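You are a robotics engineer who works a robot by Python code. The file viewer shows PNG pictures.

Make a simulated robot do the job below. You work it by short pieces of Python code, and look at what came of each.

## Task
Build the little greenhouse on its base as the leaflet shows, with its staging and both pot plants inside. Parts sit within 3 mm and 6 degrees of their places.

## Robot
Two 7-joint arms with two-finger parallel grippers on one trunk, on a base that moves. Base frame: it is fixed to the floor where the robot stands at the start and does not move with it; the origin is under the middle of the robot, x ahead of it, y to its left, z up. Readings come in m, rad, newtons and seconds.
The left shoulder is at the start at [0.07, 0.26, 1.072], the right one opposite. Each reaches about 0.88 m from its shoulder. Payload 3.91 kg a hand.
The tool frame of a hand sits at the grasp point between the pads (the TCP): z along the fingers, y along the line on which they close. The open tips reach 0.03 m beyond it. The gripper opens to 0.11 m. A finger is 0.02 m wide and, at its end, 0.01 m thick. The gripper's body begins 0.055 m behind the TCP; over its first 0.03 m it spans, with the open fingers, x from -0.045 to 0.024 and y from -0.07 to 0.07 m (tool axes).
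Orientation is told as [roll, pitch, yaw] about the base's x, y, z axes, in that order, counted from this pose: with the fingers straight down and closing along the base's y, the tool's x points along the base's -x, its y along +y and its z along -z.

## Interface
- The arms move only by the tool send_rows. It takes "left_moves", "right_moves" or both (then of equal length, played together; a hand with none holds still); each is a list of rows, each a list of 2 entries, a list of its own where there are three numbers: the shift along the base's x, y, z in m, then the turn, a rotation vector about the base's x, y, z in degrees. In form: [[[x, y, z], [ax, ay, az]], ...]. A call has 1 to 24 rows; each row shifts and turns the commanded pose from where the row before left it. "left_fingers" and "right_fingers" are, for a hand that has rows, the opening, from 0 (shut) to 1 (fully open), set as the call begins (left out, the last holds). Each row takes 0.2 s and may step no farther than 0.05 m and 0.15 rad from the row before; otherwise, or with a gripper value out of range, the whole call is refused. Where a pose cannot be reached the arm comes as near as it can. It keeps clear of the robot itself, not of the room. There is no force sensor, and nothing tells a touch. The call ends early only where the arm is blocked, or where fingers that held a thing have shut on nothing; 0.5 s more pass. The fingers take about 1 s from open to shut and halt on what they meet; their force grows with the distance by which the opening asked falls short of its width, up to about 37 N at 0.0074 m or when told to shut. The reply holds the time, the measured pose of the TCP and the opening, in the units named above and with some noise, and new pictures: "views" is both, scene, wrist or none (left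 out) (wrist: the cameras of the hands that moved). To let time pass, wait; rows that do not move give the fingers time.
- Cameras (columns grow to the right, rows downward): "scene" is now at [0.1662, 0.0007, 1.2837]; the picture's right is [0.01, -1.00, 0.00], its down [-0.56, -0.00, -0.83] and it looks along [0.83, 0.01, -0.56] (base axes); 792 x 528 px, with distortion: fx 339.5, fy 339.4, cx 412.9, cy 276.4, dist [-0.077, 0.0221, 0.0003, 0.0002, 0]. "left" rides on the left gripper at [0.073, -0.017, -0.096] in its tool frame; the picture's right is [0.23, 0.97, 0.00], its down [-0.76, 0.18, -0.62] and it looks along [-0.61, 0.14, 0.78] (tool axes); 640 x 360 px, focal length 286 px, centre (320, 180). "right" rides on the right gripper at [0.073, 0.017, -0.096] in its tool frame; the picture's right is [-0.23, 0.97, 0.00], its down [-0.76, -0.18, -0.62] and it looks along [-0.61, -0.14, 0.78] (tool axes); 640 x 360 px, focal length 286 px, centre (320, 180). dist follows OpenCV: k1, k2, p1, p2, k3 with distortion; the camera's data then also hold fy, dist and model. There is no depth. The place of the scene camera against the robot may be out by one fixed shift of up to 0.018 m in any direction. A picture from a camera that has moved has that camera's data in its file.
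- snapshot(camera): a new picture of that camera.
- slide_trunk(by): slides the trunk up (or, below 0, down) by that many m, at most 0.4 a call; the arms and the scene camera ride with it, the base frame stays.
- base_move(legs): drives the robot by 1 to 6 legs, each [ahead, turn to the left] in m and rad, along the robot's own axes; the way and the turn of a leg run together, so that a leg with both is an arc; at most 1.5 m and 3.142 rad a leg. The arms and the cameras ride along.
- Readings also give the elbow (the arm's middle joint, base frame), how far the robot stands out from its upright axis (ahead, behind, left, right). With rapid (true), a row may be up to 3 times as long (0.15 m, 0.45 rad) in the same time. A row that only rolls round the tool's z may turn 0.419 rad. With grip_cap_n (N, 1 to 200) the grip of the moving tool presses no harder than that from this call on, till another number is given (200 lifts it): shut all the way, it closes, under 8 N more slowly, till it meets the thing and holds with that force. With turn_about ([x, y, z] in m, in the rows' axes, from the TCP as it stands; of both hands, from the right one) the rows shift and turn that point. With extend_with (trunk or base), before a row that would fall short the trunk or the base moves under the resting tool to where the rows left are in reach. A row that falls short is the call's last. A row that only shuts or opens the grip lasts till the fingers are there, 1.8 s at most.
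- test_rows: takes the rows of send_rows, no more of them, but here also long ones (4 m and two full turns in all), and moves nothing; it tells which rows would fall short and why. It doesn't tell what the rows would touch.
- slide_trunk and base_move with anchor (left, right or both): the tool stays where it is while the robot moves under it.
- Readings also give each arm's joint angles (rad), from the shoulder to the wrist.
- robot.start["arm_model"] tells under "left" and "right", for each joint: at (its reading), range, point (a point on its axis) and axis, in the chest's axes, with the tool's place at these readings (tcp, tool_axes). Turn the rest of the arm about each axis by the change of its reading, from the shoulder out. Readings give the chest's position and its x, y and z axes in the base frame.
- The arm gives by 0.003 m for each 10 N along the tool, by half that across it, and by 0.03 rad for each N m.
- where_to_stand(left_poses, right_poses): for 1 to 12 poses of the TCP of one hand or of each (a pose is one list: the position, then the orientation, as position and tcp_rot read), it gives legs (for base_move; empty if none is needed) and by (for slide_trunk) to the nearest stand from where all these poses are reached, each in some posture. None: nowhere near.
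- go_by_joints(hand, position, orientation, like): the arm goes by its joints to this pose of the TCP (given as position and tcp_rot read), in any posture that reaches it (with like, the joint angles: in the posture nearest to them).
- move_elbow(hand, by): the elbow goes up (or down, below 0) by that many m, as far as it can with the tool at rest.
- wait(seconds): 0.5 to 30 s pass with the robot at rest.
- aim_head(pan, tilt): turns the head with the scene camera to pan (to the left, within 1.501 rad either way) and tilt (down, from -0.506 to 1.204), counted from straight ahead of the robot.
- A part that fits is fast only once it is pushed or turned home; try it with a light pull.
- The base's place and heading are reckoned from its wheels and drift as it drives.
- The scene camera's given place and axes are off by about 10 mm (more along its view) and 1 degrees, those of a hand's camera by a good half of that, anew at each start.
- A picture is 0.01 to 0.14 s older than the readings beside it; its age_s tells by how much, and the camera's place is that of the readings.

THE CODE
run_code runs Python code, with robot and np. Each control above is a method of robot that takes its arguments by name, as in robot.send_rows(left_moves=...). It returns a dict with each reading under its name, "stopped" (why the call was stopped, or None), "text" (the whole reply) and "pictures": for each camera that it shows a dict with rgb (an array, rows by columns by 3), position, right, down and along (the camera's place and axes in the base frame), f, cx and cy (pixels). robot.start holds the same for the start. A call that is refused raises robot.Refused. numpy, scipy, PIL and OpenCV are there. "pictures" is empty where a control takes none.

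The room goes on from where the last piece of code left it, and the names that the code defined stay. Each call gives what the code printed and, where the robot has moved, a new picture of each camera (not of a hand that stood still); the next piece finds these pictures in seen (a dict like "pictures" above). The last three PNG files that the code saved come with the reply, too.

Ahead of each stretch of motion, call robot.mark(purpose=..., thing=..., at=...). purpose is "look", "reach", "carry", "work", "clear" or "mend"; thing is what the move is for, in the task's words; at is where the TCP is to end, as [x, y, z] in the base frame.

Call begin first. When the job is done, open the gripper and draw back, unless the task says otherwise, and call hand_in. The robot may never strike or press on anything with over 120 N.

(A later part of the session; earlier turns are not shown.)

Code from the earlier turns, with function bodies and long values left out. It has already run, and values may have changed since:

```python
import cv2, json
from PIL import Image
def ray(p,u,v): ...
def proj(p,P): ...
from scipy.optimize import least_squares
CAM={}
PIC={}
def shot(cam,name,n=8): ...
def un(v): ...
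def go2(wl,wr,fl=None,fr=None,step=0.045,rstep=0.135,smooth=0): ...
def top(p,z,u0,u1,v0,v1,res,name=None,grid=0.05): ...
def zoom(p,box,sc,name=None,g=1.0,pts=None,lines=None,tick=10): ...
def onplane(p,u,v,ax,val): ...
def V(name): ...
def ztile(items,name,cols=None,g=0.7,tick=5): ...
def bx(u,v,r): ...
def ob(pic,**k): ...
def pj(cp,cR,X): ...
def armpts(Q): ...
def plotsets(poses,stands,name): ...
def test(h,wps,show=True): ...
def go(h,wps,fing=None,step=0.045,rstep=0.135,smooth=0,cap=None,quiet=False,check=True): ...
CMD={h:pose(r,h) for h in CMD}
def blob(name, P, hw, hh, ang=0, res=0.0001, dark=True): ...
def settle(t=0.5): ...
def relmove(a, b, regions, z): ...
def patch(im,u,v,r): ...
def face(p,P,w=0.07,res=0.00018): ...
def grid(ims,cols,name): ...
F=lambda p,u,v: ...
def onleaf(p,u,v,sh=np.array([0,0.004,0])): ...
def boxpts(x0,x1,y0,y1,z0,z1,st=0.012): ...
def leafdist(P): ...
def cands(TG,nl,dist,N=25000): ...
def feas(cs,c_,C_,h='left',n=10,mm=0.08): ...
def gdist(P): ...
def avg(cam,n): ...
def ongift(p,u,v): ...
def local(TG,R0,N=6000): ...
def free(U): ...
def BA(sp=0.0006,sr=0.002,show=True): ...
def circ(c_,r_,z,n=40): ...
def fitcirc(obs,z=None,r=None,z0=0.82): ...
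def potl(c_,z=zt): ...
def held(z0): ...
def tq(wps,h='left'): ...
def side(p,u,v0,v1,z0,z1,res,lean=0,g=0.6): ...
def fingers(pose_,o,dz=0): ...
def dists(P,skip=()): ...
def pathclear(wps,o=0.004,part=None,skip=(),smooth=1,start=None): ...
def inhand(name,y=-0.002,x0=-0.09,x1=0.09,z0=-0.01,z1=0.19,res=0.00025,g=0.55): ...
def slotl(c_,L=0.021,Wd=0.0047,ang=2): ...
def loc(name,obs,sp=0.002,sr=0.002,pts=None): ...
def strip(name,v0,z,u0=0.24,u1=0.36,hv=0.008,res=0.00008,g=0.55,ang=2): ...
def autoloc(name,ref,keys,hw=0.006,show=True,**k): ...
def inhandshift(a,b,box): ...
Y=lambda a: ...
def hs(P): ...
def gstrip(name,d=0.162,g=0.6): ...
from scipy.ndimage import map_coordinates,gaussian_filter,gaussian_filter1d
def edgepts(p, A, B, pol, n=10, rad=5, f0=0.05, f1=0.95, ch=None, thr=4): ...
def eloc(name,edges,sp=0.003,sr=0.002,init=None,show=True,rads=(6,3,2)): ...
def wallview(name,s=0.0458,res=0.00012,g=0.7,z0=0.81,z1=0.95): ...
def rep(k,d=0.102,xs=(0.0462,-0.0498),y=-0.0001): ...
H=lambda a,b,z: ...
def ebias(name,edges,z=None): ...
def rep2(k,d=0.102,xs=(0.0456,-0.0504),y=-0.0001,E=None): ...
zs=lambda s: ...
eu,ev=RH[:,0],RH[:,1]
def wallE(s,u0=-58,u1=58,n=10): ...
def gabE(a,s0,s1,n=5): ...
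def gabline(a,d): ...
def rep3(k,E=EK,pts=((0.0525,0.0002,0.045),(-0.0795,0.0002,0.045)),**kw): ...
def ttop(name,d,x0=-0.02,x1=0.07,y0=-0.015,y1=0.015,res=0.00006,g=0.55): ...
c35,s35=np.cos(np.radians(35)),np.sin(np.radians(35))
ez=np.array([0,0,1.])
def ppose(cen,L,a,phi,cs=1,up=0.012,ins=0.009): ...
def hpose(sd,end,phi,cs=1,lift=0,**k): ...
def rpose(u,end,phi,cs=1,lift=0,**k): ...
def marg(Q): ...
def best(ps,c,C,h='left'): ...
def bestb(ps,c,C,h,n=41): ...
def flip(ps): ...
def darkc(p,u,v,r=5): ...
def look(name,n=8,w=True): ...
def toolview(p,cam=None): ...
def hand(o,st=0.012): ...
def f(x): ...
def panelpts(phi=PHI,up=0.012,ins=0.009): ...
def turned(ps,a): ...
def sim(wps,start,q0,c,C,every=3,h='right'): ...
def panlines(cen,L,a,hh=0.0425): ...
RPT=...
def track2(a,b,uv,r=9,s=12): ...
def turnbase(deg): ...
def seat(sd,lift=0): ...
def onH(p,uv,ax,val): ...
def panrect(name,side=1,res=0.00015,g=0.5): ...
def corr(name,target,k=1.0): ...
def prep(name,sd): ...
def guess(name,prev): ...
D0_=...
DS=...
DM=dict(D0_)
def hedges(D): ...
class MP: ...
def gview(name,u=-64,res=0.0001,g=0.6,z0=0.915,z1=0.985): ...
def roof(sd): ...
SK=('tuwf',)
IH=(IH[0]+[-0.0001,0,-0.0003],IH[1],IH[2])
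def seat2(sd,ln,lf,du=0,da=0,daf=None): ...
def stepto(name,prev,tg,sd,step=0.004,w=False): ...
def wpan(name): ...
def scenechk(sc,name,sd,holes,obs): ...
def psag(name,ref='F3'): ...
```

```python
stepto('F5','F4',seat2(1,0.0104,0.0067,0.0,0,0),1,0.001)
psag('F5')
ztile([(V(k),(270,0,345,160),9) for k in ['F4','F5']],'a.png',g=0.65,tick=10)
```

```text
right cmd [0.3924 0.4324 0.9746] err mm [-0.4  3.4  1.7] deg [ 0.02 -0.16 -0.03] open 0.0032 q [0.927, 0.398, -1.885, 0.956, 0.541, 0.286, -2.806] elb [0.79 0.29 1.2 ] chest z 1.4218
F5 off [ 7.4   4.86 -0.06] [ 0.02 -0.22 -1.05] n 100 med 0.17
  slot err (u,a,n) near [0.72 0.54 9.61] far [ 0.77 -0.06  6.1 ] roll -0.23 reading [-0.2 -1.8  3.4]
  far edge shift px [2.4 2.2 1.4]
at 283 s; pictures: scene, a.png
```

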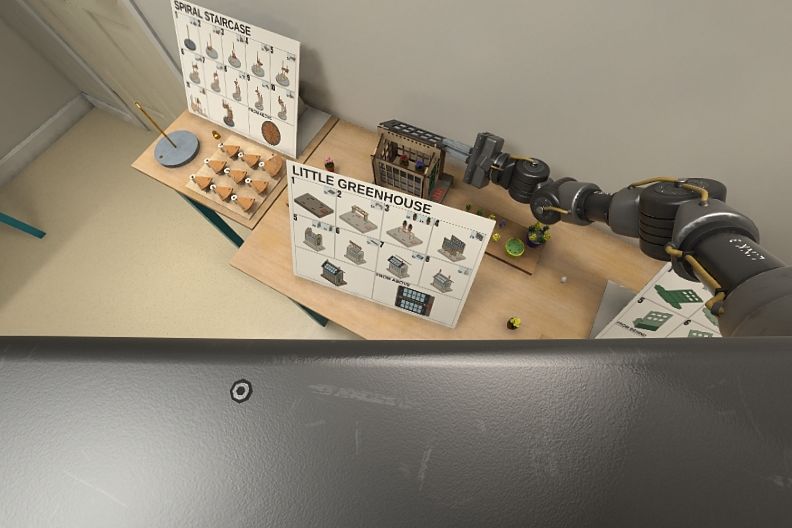

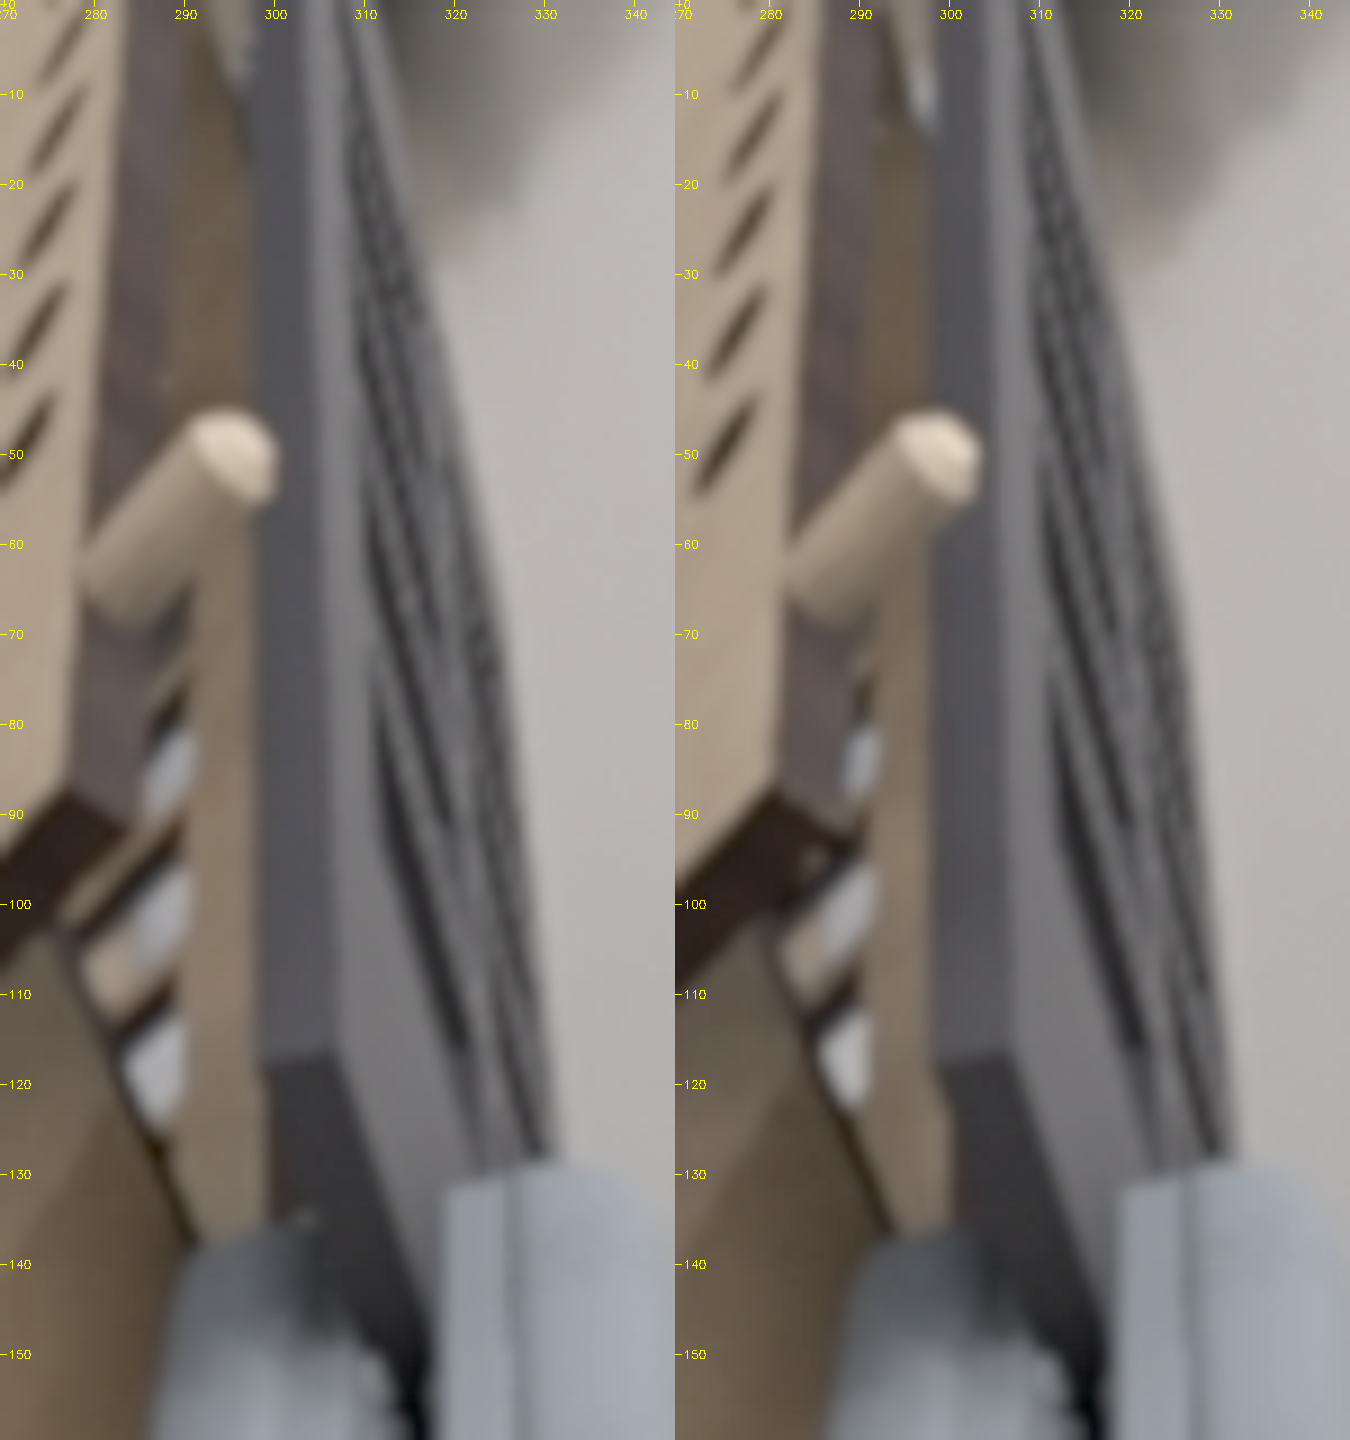

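```python
def winlines(cen,L,a):
    n=np.cross(L,a);n=n*np.sign(n[1]);out=[]
    for l0,l1 in((-57,-37.2),(-33.5,-13.6),(-10,10),(13.6,33.5),(37.2,57)):
        for a0,a1 in((1.5,34),(-34,-1.5)):
            out.append([cen+(l*L+aa*a+nn*n)/1000 for l,aa,nn in((l1,a0,-1),(l1,a0,2),(l1,a1,2))])
    return out
def unroll(name,g=0.5):
    # in-plane angle (rows) against out-of-plane slope (columns)
    tv=toolview(PIC[name]);cp=tv['position'];th=np.radians(np.arange(4,28,0.02));sl=np.arange(-0.19,-0.02,0.0004)
    D=np.stack(np.broadcast_arrays(-np.sin(th)[:,None],sl[None,:],np.cos(th)[:,None]),-1);U=proj(tv,cp+D.reshape(-1,3)*0.1).reshape(len(th),len(sl),2)
    im=cv2.remap(np.ascontiguousarray(tv['rgb']),U[...,0].astype('f4'),U[...,1].astype('f4'),cv2.INTER_CUBIC).astype(float)
    lo,hi=np.percentile(im[:,150:330],[1,85]);im=np.clip((im-lo)/(hi-lo),0,1);im=(255*im**0.8).astype('u1').copy()
    for Ln in winlines(*IH):
        d=np.array(Ln)-cp;r=(np.degrees(np.arctan2(-d[:,0],d[:,2]))-4)/0.02;c=(d[:,1]/np.hypot(d[:,0],d[:,2])+0.19)/0.0004
        cv2.polylines(im,[np.c_[c,r].round().astype(np.int32)],False,(0,255,255),1)
    for t in range(5,28): cv2.putText(im,str(t),(2,int((t-4)/0.02)+4),0,0.4,(255,255,0))
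    return im
Image.fromarray(np.hstack([unroll(k) for k in ['R4','R6','F3','F5']])).save('a.png')
```

```text
at 283 s; pictures: a.png
```

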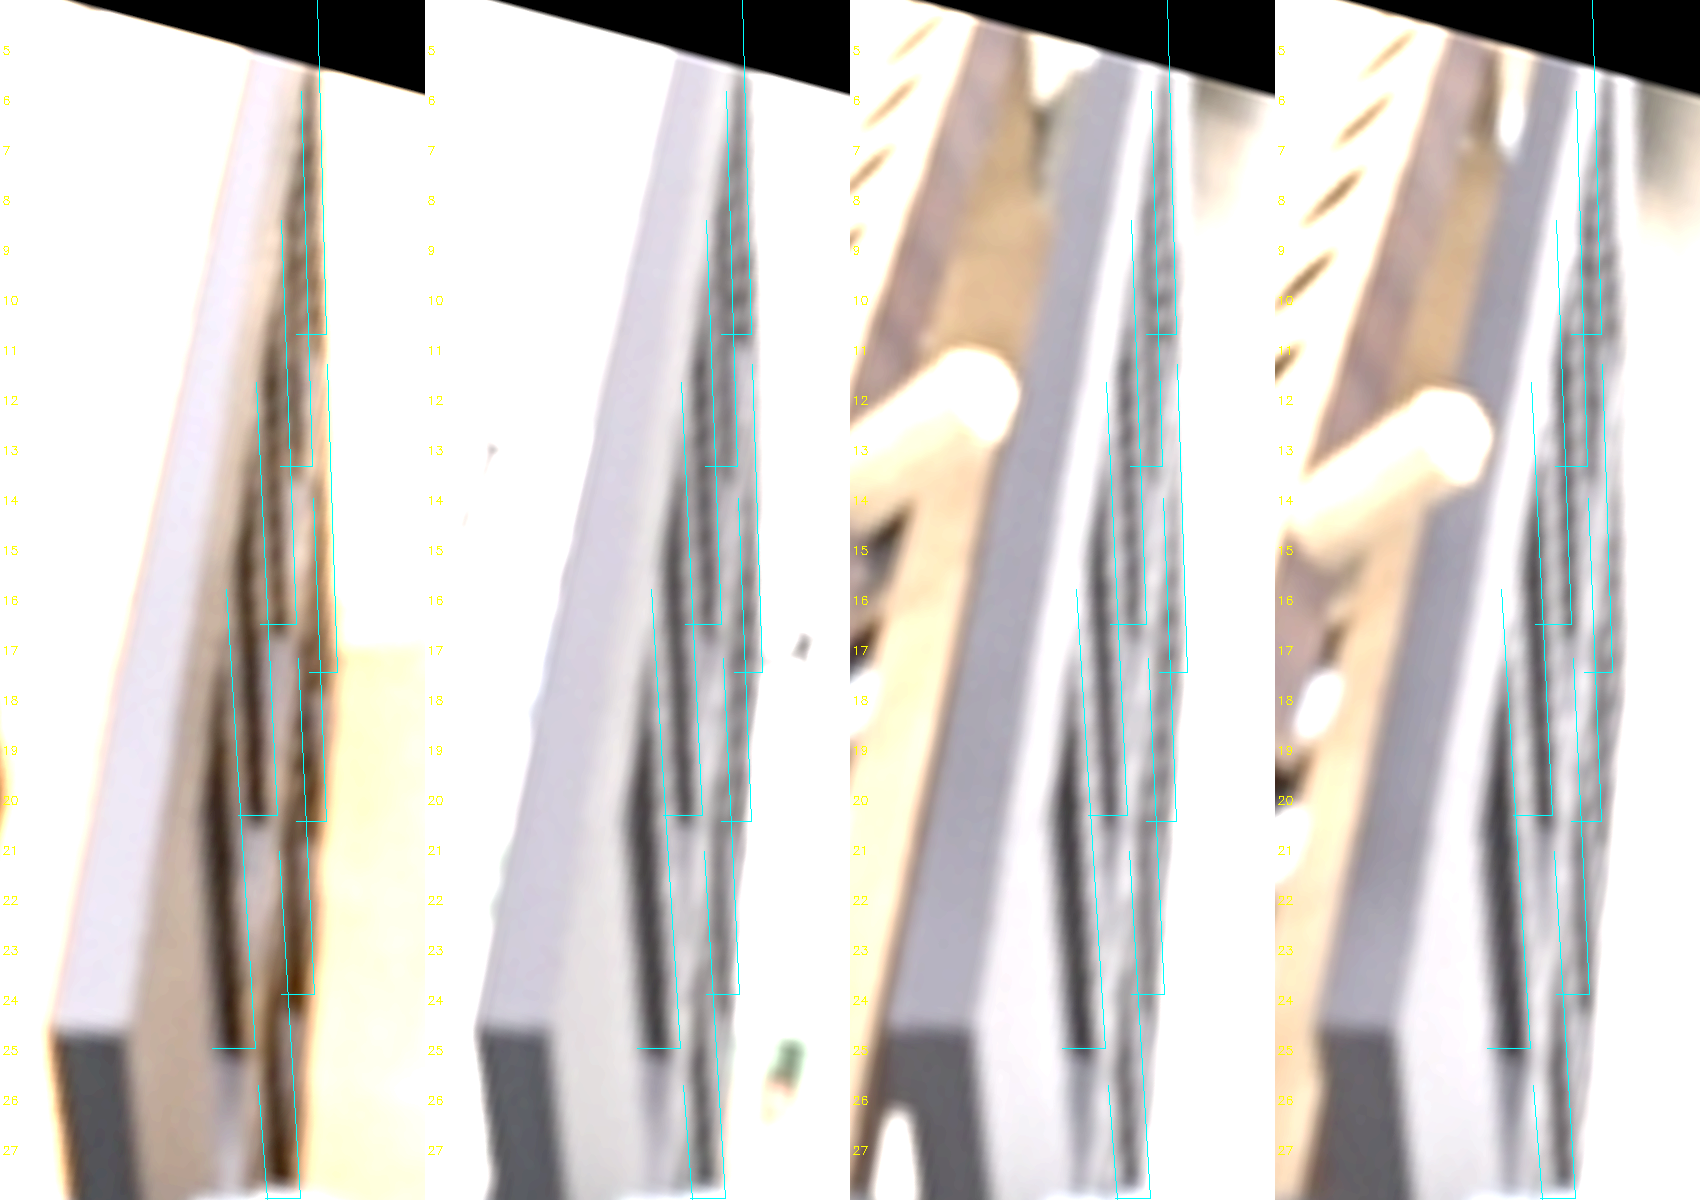

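```python
cpR=CAM['right'][0]
def ang_of(name,uv): o,d=ray(toolview(PIC[name]),*uv);return np.degrees(np.arctan2(-d[0],d[2]))
print(ang_of('R3',(301.5,117.7)),ang_of('R3',(338.2,219.9)),ang_of('F2',(303.2,117)))
def fitIH(top,bars,bot,a0=16.2):
    def f(x):
        c=x[:2];t=np.radians(x[2]);L=np.array([np.sin(t),np.cos(t)]);a=np.array([np.cos(t),-np.sin(t)]);hh=x[3]
        A=lambda l,aa:(lambda d:np.degrees(np.arctan2(-d[0],d[1])))(c+(l+66)*L+aa*a-cpR[[0,2]]*1000)
        return [(A(-83,hh)-top)/0.04,(A(-83,-hh)-bot)/0.08]+[(A(l,1.8)-b)/0.06 for l,b in zip((-37.2,-13.6,10,33.5,57),bars) if b]+[(hh-43.4)/0.6,(x[2]-a0)/0.5]
    so=least_squares(f,[-9.2,40.7,16.2,43]);x=so.x;print(x.round(2),np.sqrt(np.diag(np.linalg.inv(so.jac.T@so.jac))).round(2),so.fun.round(1))
    t=np.radians(x[2]);L=np.array([np.sin(t),0,np.cos(t)]);a=np.array([np.cos(t),0,-np.sin(t)]);return np.array([x[0],0,x[1]])/1000+0.066*L,L,a
IH0=IH
I2=fitIH(24.6,[25.25,20.58,16.75,13.55,10.95],ang_of('R3',(338.2,219.9))-0.05)
IH=(I2[0]+[0,-0.0002,0],I2[1],I2[2])
for k in ['F3','F4','F5']: prep(k,1)
hfit(['F5'],skip=SK,rads=(2,))
```

```text
24.66246074339187 46.04768175322093 24.600201176999718
[-10.76  41.66  16.15  43.73] [0.49 0.77 0.22 0.41] [ 0.1  0.2 -0.5 -0.2 -0.1  0.6 -0.1  0.6 -0.1]
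  slot err (u,a,n) near [ 0.76 -2.39 11.5 ] far [ 0.76 -2.18 10.11] roll 0.19 reading [-0.1 -2.4  1.8]
  slot err (u,a,n) near [-1.64 -2.5  10.22] far [-1.57 -3.27  6.26] roll 0.01 reading [-0.4 -2.1  4.5]
  slot err (u,a,n) near [ 0.23 -1.21  9.44] far [ 0.29 -1.92  5.64] roll -0.06 reading [-0.2 -1.8  3.4]
F5 off [ 7.43  4.82 -0.08] [ 0.03 -0.22 -1.09] n 101 med 0.18
    {'gs_on': -0.1, 'gs_in': 0.3, 'ge_on': 0.4, 'ge_in': -0.4, 'drn': 0.1, 'gs_of': -0.8, 'gs_if': 0.1, 'drf': 0.2, 'tudn': 0.1, 'side': 0.4, 'dt': 0.0, 'db': 0.2, 'b0': 0.0, 'b1': -0.1, 'bv0': -0.0, 'bv1': -0.1, 'rt': -0.1, 're': 0.4, 'wo': -1.2, 'wi': 1.2, 'wt2': -0.3}
at 283 s; pictures: none, as the robot has not moved
```

```python
tg=seat2(1,0.0110,0.0092,0.0,0,0)
go('right',[corr('F3',tg)],step=0.0015)
look('F6',6,False);guess('F6','F3');hfit(['F6'],rads=(5,3,1.8),skip=SK,show=True);prep('F6',1);psag('F6')
```

```text
right cmd [0.3917 0.4325 0.9767] err mm [0.5 3.1 1.4] deg [-0.19 -0.51  0.38] open 0.0032 q [0.925, 0.398, -1.88, 0.958, 0.55, 0.279, -2.808] elb [0.79 0.29 1.2 ] chest z 1.4218
F6 off [ 7.62  5.13 -0.57] [-0.18 -0.52 -0.56] n 105 med 0.11
    {'gs_on': -0.1, 'gs_in': 0.2, 'ge_on': 0.3, 'ge_in': -0.3, 'drn': 0.1, 'gs_of': -0.5, 'gs_if': 0.2, 'drf': 0.1, 'ws_if': -0.0, 'tudn': 0.2, 'side': 0.4, 'dt': 0.0, 'db': 0.2, 'b0': -0.1, 'b1': -0.0, 'bv0': -0.1, 'bv1': -0.0, 'rt': 0.0, 're': 0.3, 'wo': -0.7, 'wi': 0.9, 'wt2': -0.1}
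  slot err (u,a,n) near [-0.26 -0.56 11.43] far [-0.24 -1.25  8.97] roll -0.17 reading [ 0.6 -1.8  2.9]
  far edge shift px [1.3 1.2 0.7]
at 284 s; pictures: scene
```

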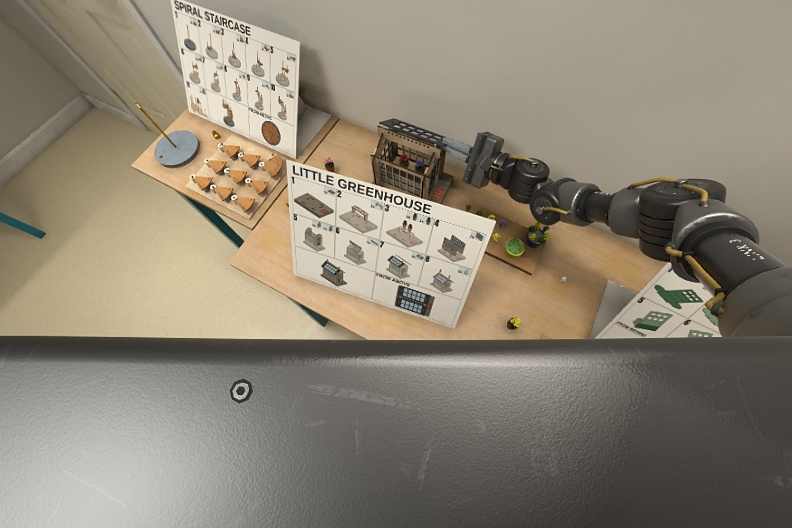

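```python
SK=('tuwf','wo','wi')
hfit(['F6'],rads=(2.5,1.8),skip=SK,show=True);prep('F6',1)
go('right',[corr('F6',seat2(1,0.0105,0.0075,0,0.0002,0.0003)),corr('F6',seat2(1,0.0078,0.0042,0,0.0002,0.0003))],step=0.0012)
look('F7',6,False);guess('F7','F6');hfit(['F7'],rads=(5,3,1.8),skip=SK,show=True);prep('F7',1);psag('F7')
ztile([(V(k),(270,0,345,160),9) for k in ['F6','F7']],'a.png',g=0.65,tick=10)
```

```text
F6 off [ 7.58  5.2  -0.45] [-0.17 -0.5  -0.36] n 99 med 0.11
    {'gs_on': -0.1, 'gs_in': 0.0, 'ge_on': 0.2, 'ge_in': -0.1, 'drn': 0.2, 'gs_of': -0.4, 'gs_if': 0.1, 'drf': 0.1, 'ws_if': -0.2, 'tudn': 0.1, 'side': 0.1, 'dt': 0.1, 'db': 0.1, 'b0': 0.0, 'b1': -0.1, 'bv0': -0.1, 'bv1': 0.1, 'rt': -0.1, 're': 0.4, 'wt2': 0.0}
  slot err (u,a,n) near [-0.36 -0.45 11.51] far [-0.34 -0.74  8.81] roll -0.17 reading [ 0.6 -1.8  2.9]
right cmd [0.3922 0.4301 0.9743] err mm [-0.3  4.7  2.1] deg [-0.02 -0.23 -0.01] open 0.0032 q [0.92, 0.396, -1.88, 0.958, 0.553, 0.279, -2.812] elb [0.79 0.3  1.2 ] chest z 1.4218
F7 off [7.44 5.99 0.58] [ 0.06 -0.12 -0.88] n 97 med 0.11
    {'gs_on': 0.1, 'gs_in': 0.3, 'ge_on': 0.2, 'ge_in': -0.2, 'drn': 0.1, 'gs_of': -0.3, 'gs_if': 0.2, 'drf': 0.0, 'tudn': 0.0, 'side': 0.1, 'dt': 0.1, 'db': 0.2, 'b0': -0.0, 'b1': -0.1, 'bv0': -0.1, 'bv1': 0.1, 'rt': -0.3, 're': 0.3, 'wt2': -0.1}
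  slot err (u,a,n) near [-0.05  0.01  9.59] far [-0.03 -0.38  7.38] roll -0.25 reading [-0.1 -2.6  4.4]
  far edge shift px [1.1 1.  0.4]
at 285 s; pictures: scene, a.png
```

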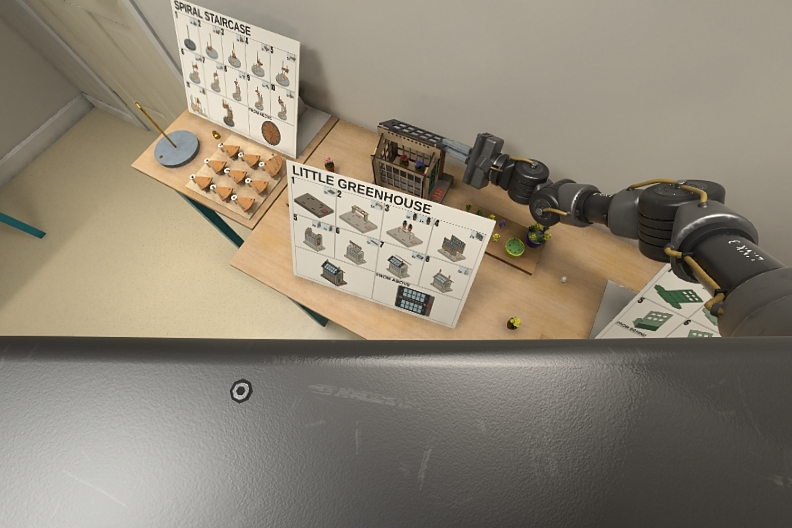

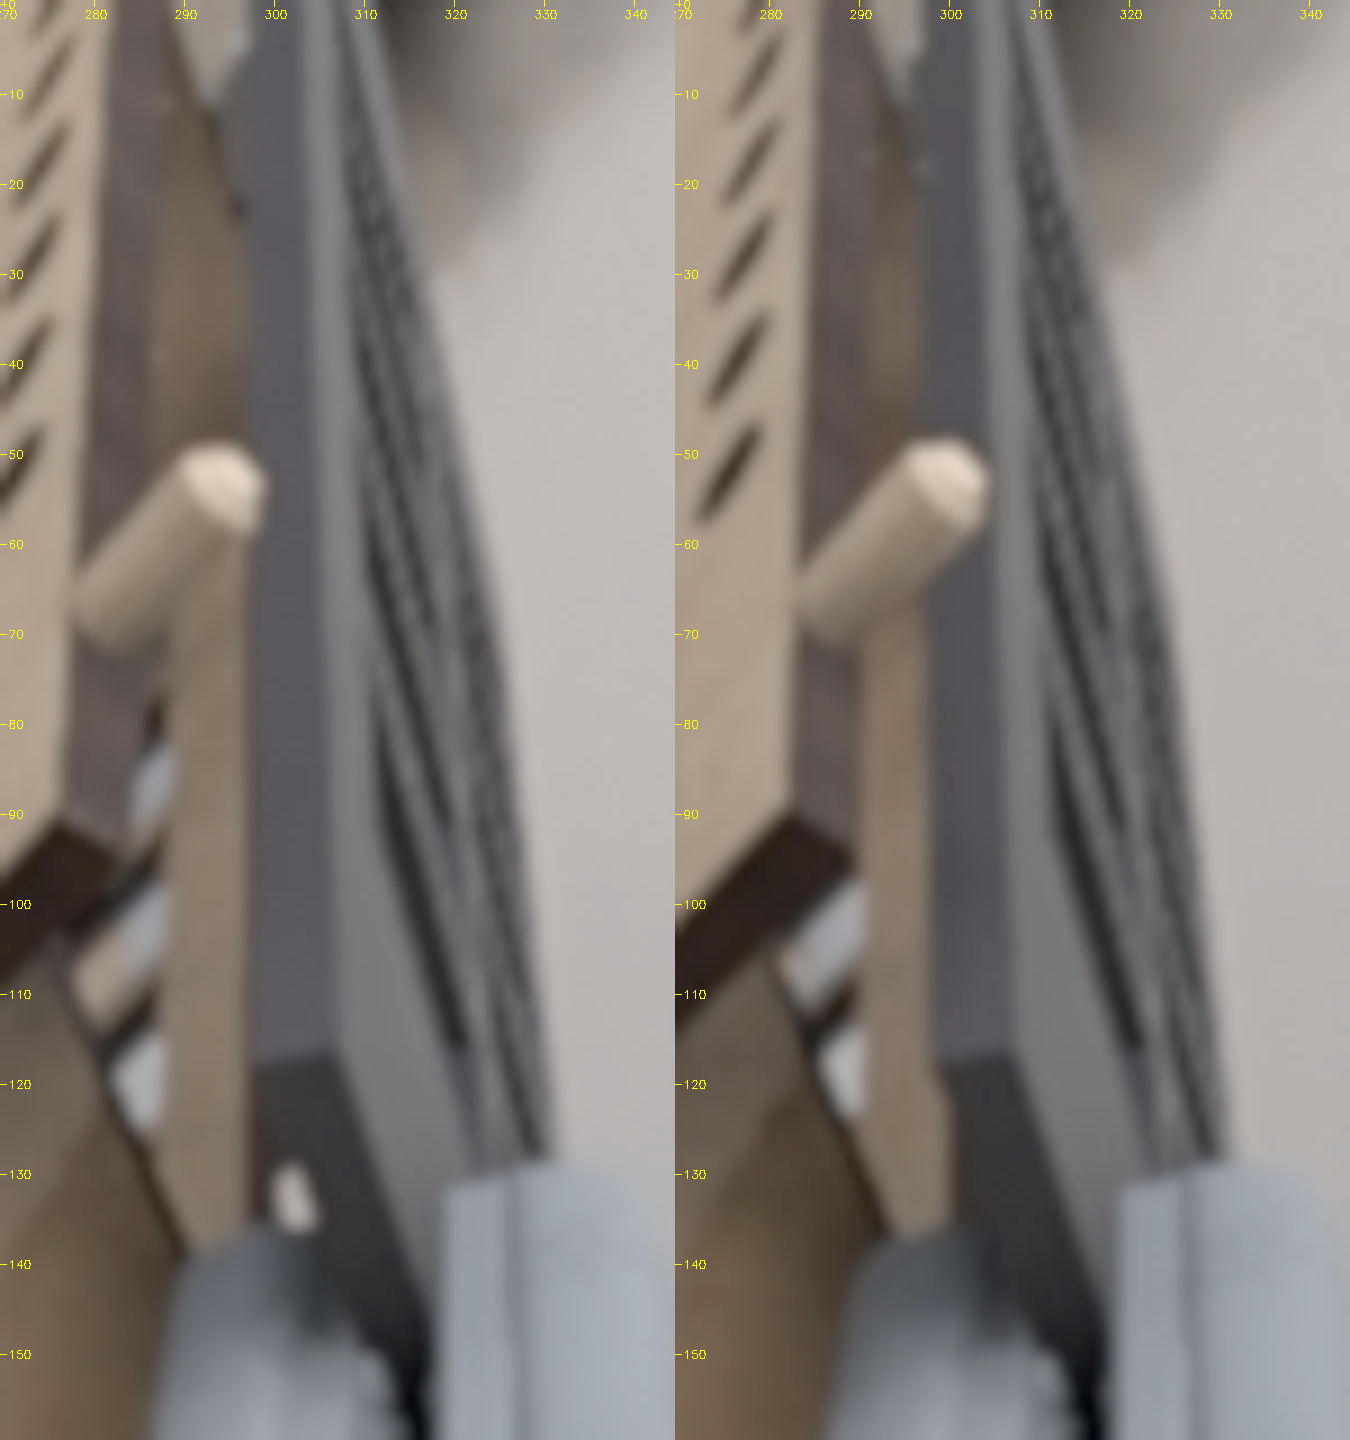

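```python
cenF,aF,nF=roof(1)
go('right',[(CMD['right'][0]-0.003*nF,CMD['right'][1])],step=0.001)
look('F8',6,False);guess('F8','F7');hfit(['F8'],rads=(5,3,1.8),skip=SK,show=True);prep('F8',1);psag('F8')
ztile([(V(k),(270,0,345,160),9) for k in ['F7','F8']],'a.png',g=0.65,tick=10)
```

```text
right cmd [0.3923 0.4284 0.9718] err mm [-0.   4.2  1.9] deg [-0.43 -0.01  0.1 ] open 0.0032 q [0.913, 0.393, -1.876, 0.951, 0.555, 0.286, -2.806] elb [0.79 0.29 1.19] chest z 1.4218
F8 off [7.33 6.04 0.31] [-0.38 -0.06 -0.74] n 93 med 0.11
    {'gs_on': -0.1, 'gs_in': 0.0, 'ge_on': 0.2, 'ge_in': -0.1, 'drn': 0.1, 'gs_if': 0.3, 'drf': 0.1, 'tudn': 0.0, 'side': 0.1, 'dt': 0.1, 'db': 0.2, 'b0': -0.1, 'b1': -0.1, 'bv0': -0.1, 'bv1': 0.0, 'rt': -0.3, 're': 0.3, 'wt2': 0.1}
  slot err (u,a,n) near [-0.22 -0.09  6.22] far [-0.2  -0.1   3.97] roll 0.19 reading [ 0.1 -2.4  4. ]
  far edge shift px [4.3 3.7 2.8]
at 286 s; pictures: scene, a.png
```

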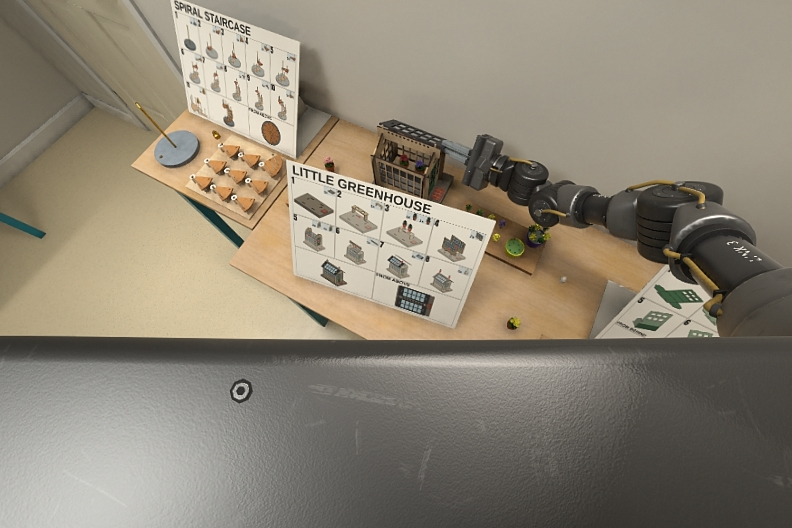

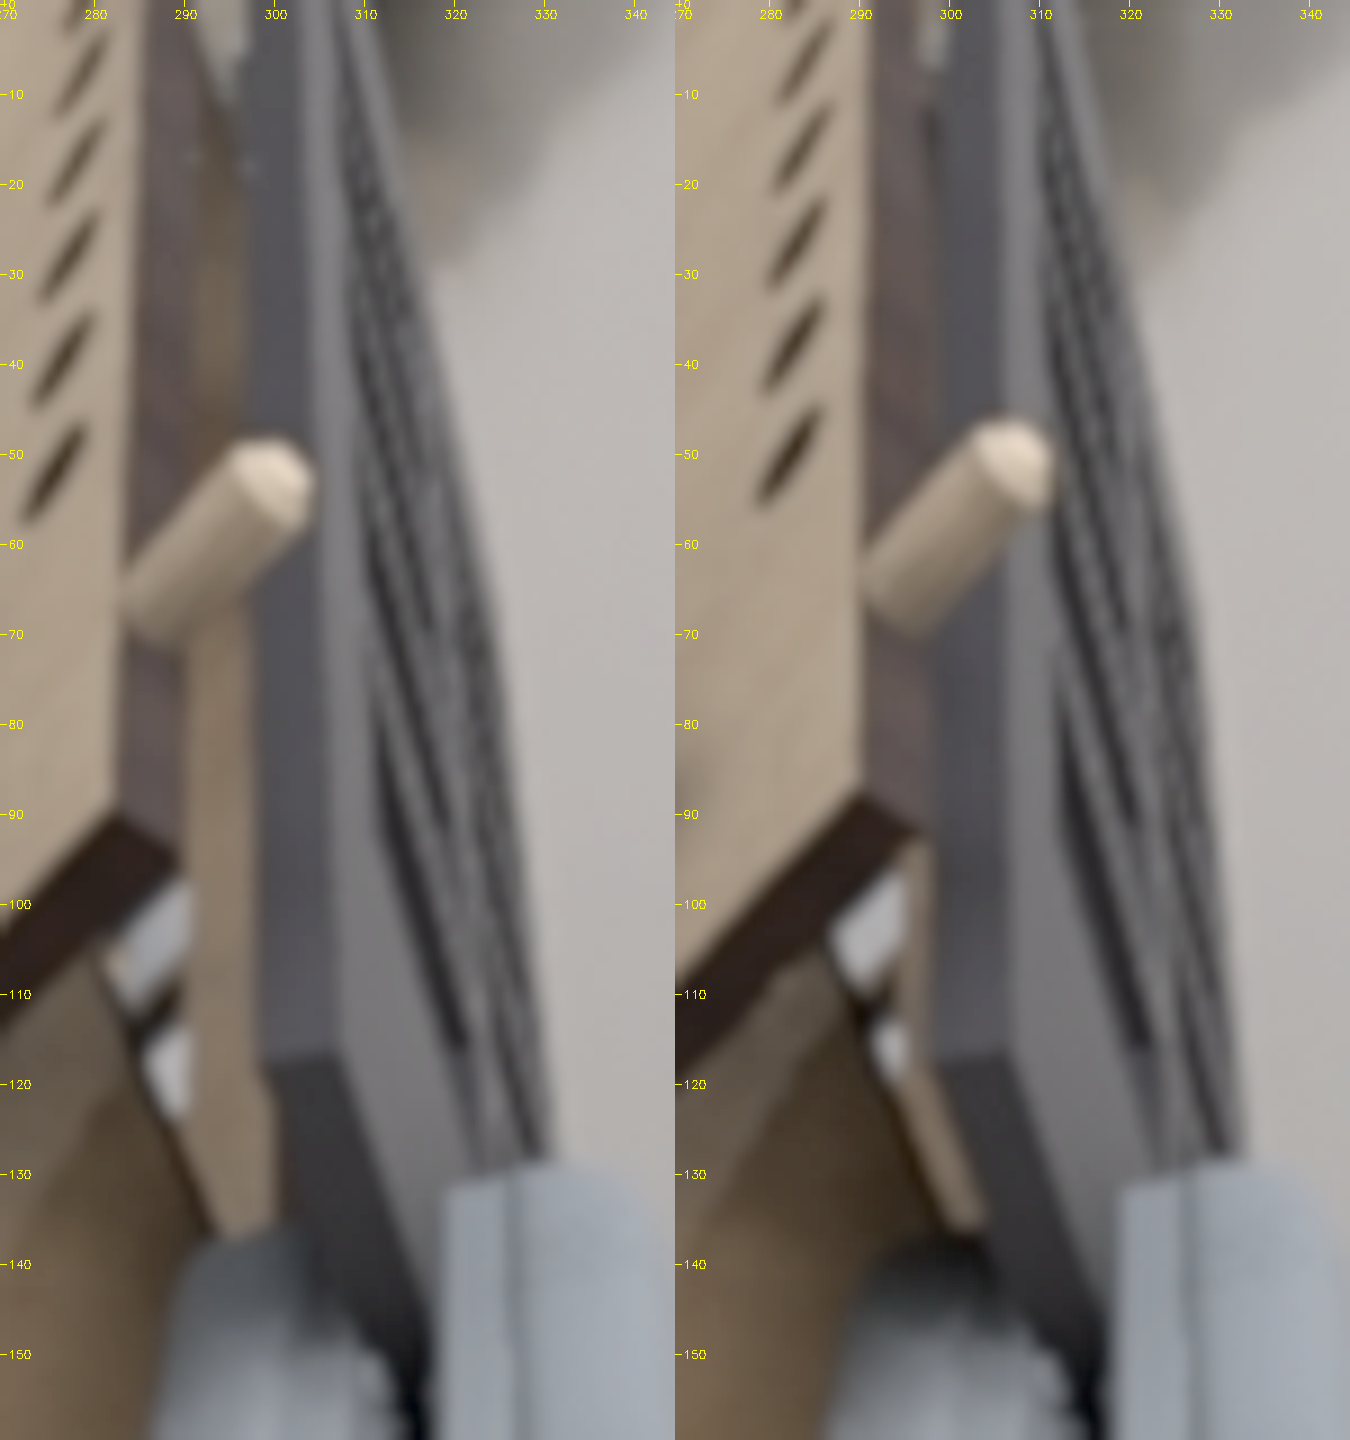

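```python
def tabl(a,sd,d):
    cen,aa,n=roof(sd);c=cen-0.002*n+(a*66+d*2)/1000*eu
    return [c+(x*aa+y*n)/1000 for x,y in((25,0),(8.35,0),(8.35,5.5),(7.3,7.3),(-7.3,7.3),(-8.35,5.5),(-8.35,0),(-25,0))]
TABS=[tabl(a,sd,d) for a in(-1,1) for sd in(-1,1) for d in(-1,1)]
ztile([(V('F1'),(255,50,290,95),20,dict(lines=[TABS])),(V('F2'),(267,12,302,57),20,dict(lines=[TABS])),(V('F1'),(172,0,207,45),20,dict(lines=[TABS])),(V('F1'),(250,150,285,195),20,dict(lines=[TABS]))],'a.png',cols=2)
shot('scene','sc13',16)
ztile([(PIC[k],(372,112,412,142),20) for k in ['sc11','sc12','sc13']]+[(PIC['sc13'],(420,130,460,160),20)],'b.png',cols=2)
```

```text
at 286 s; pictures: a.png, b.png
```

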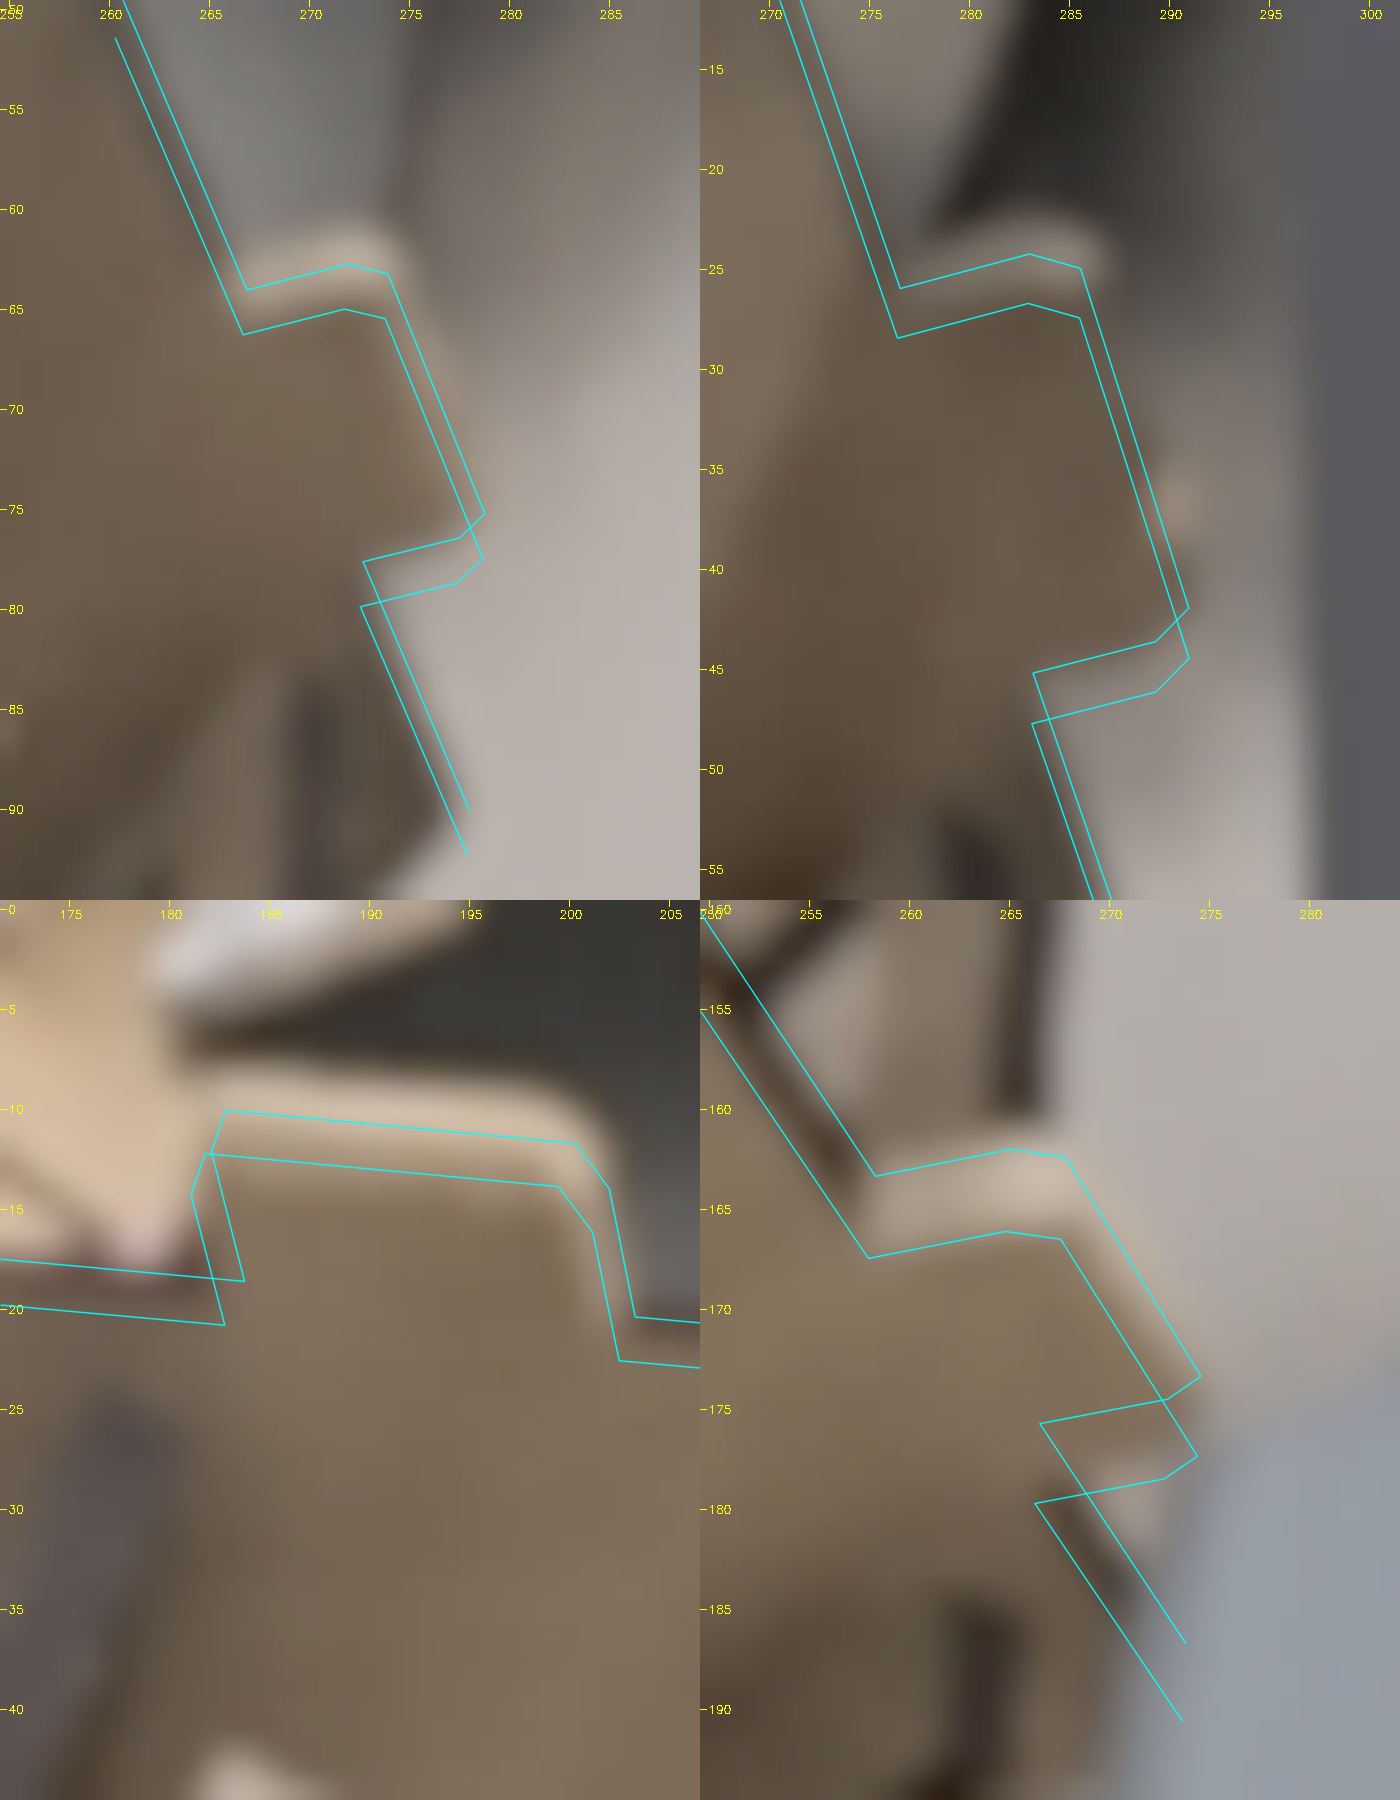

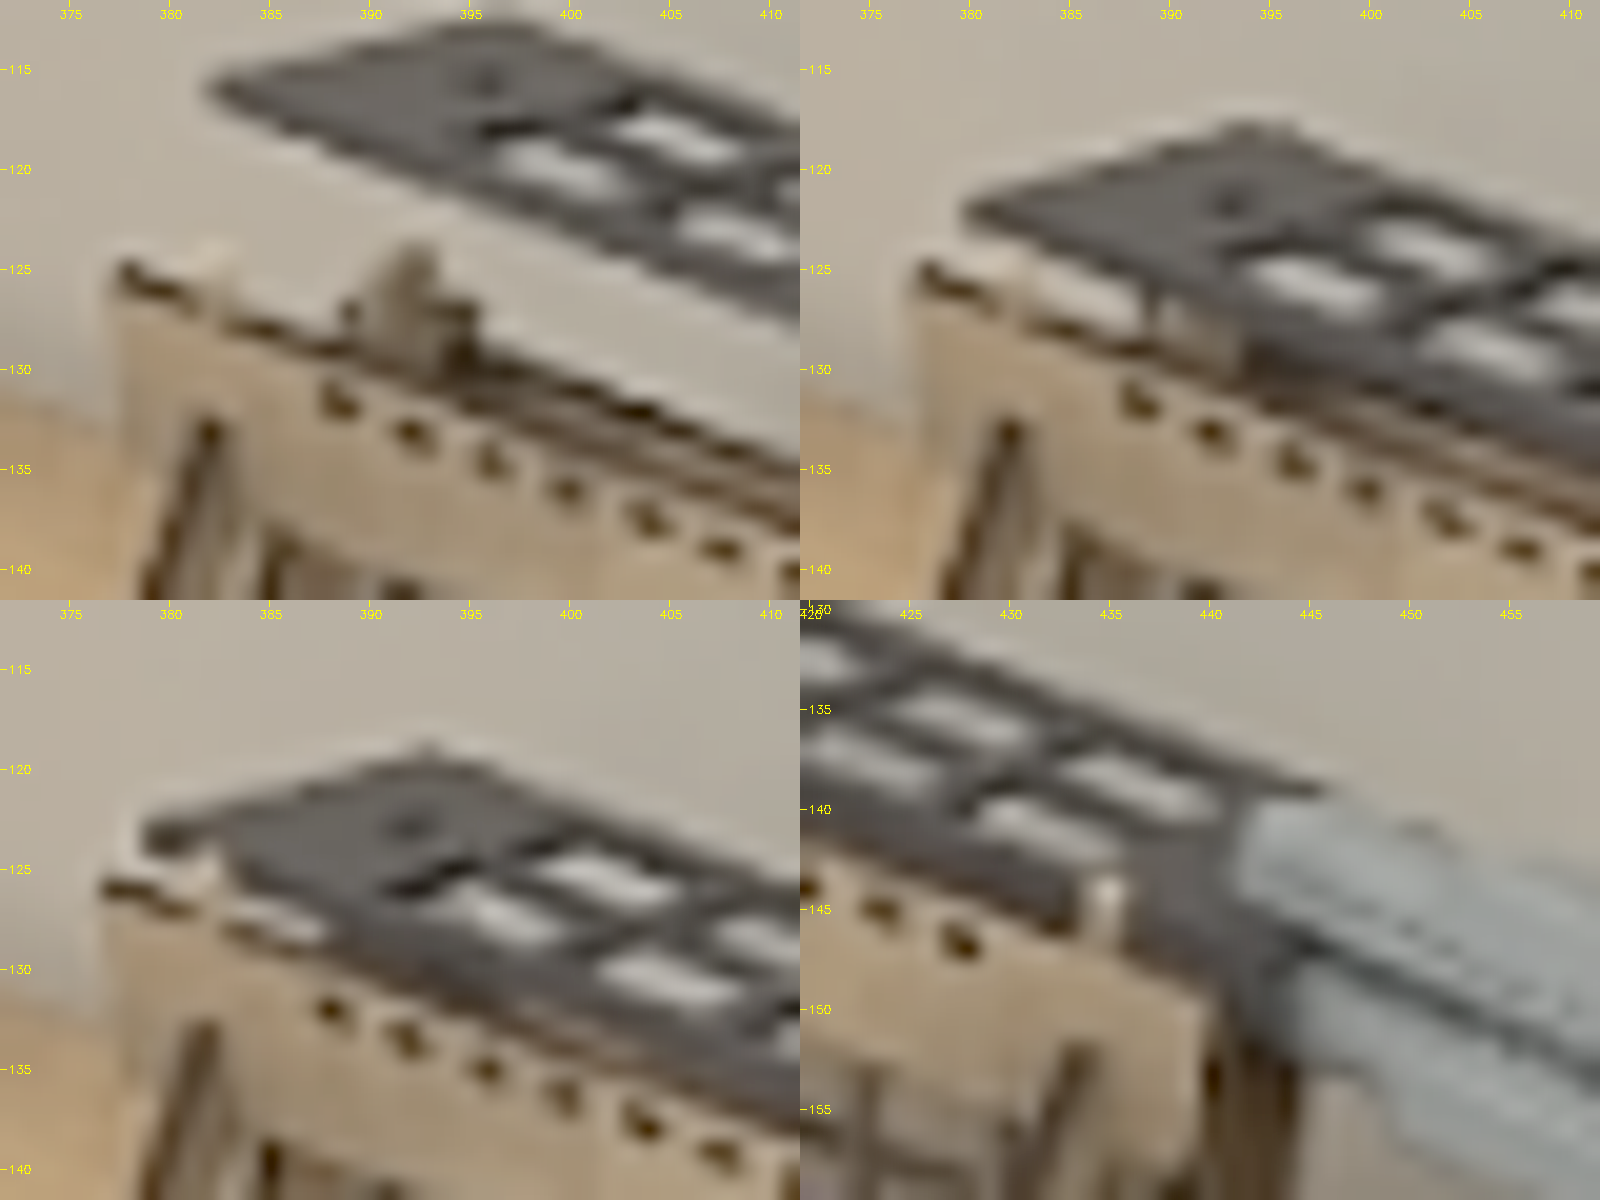

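```python
go('right',[corr('F8',seat2(1,0.0066,0.0066,0,0.0002,0.0010)),corr('F8',seat2(1,0.0064,0.0060,0,0.0003,0.0017)),corr('F8',seat2(1,0.0056,0.0035,0,0.0003,0.0017))],step=0.0006,rstep=0.006)
look('F9',6,False);guess('F9','F8');hfit(['F9'],rads=(5,3,1.8),skip=SK,show=True);prep('F9',1);psag('F9')
ztile([(V(k),(270,0,345,160),9) for k in ['F8','F9']],'a.png',g=0.65,tick=10)
```

```text
right cmd [0.3927 0.428  0.9712] err mm [-0.4  4.6  1.7] deg [ 0.07 -0.02 -0.11] open 0.0032 q [0.908, 0.389, -1.874, 0.939, 0.567, 0.297, -2.813] elb [0.78 0.29 1.19] chest z 1.4218
F9 off [ 6.63  6.32 -0.05] [-0.26  0.02 -1.07] n 93 med 0.19
    {'gs_on': -0.1, 'gs_in': 0.3, 'ge_on': 0.2, 'ge_in': -0.3, 'drn': 0.4, 'gs_if': 0.6, 'drf': -0.1, 'side': 0.1, 'dt': 0.1, 'db': 0.2, 'b0': -0.1, 'b1': -0.0, 'bv0': -0.6, 'bv1': 0.2, 'rt': -0.4, 're': 0.3, 'wt2': 0.2}
  slot err (u,a,n) near [-0.6  -0.31  5.68] far [-0.59  0.56  4.15] roll -0.11 reading [-0.2 -2.8  4. ]
  far edge shift px [4.4 3.8 3.1]
at 288 s; pictures: scene, a.png
```

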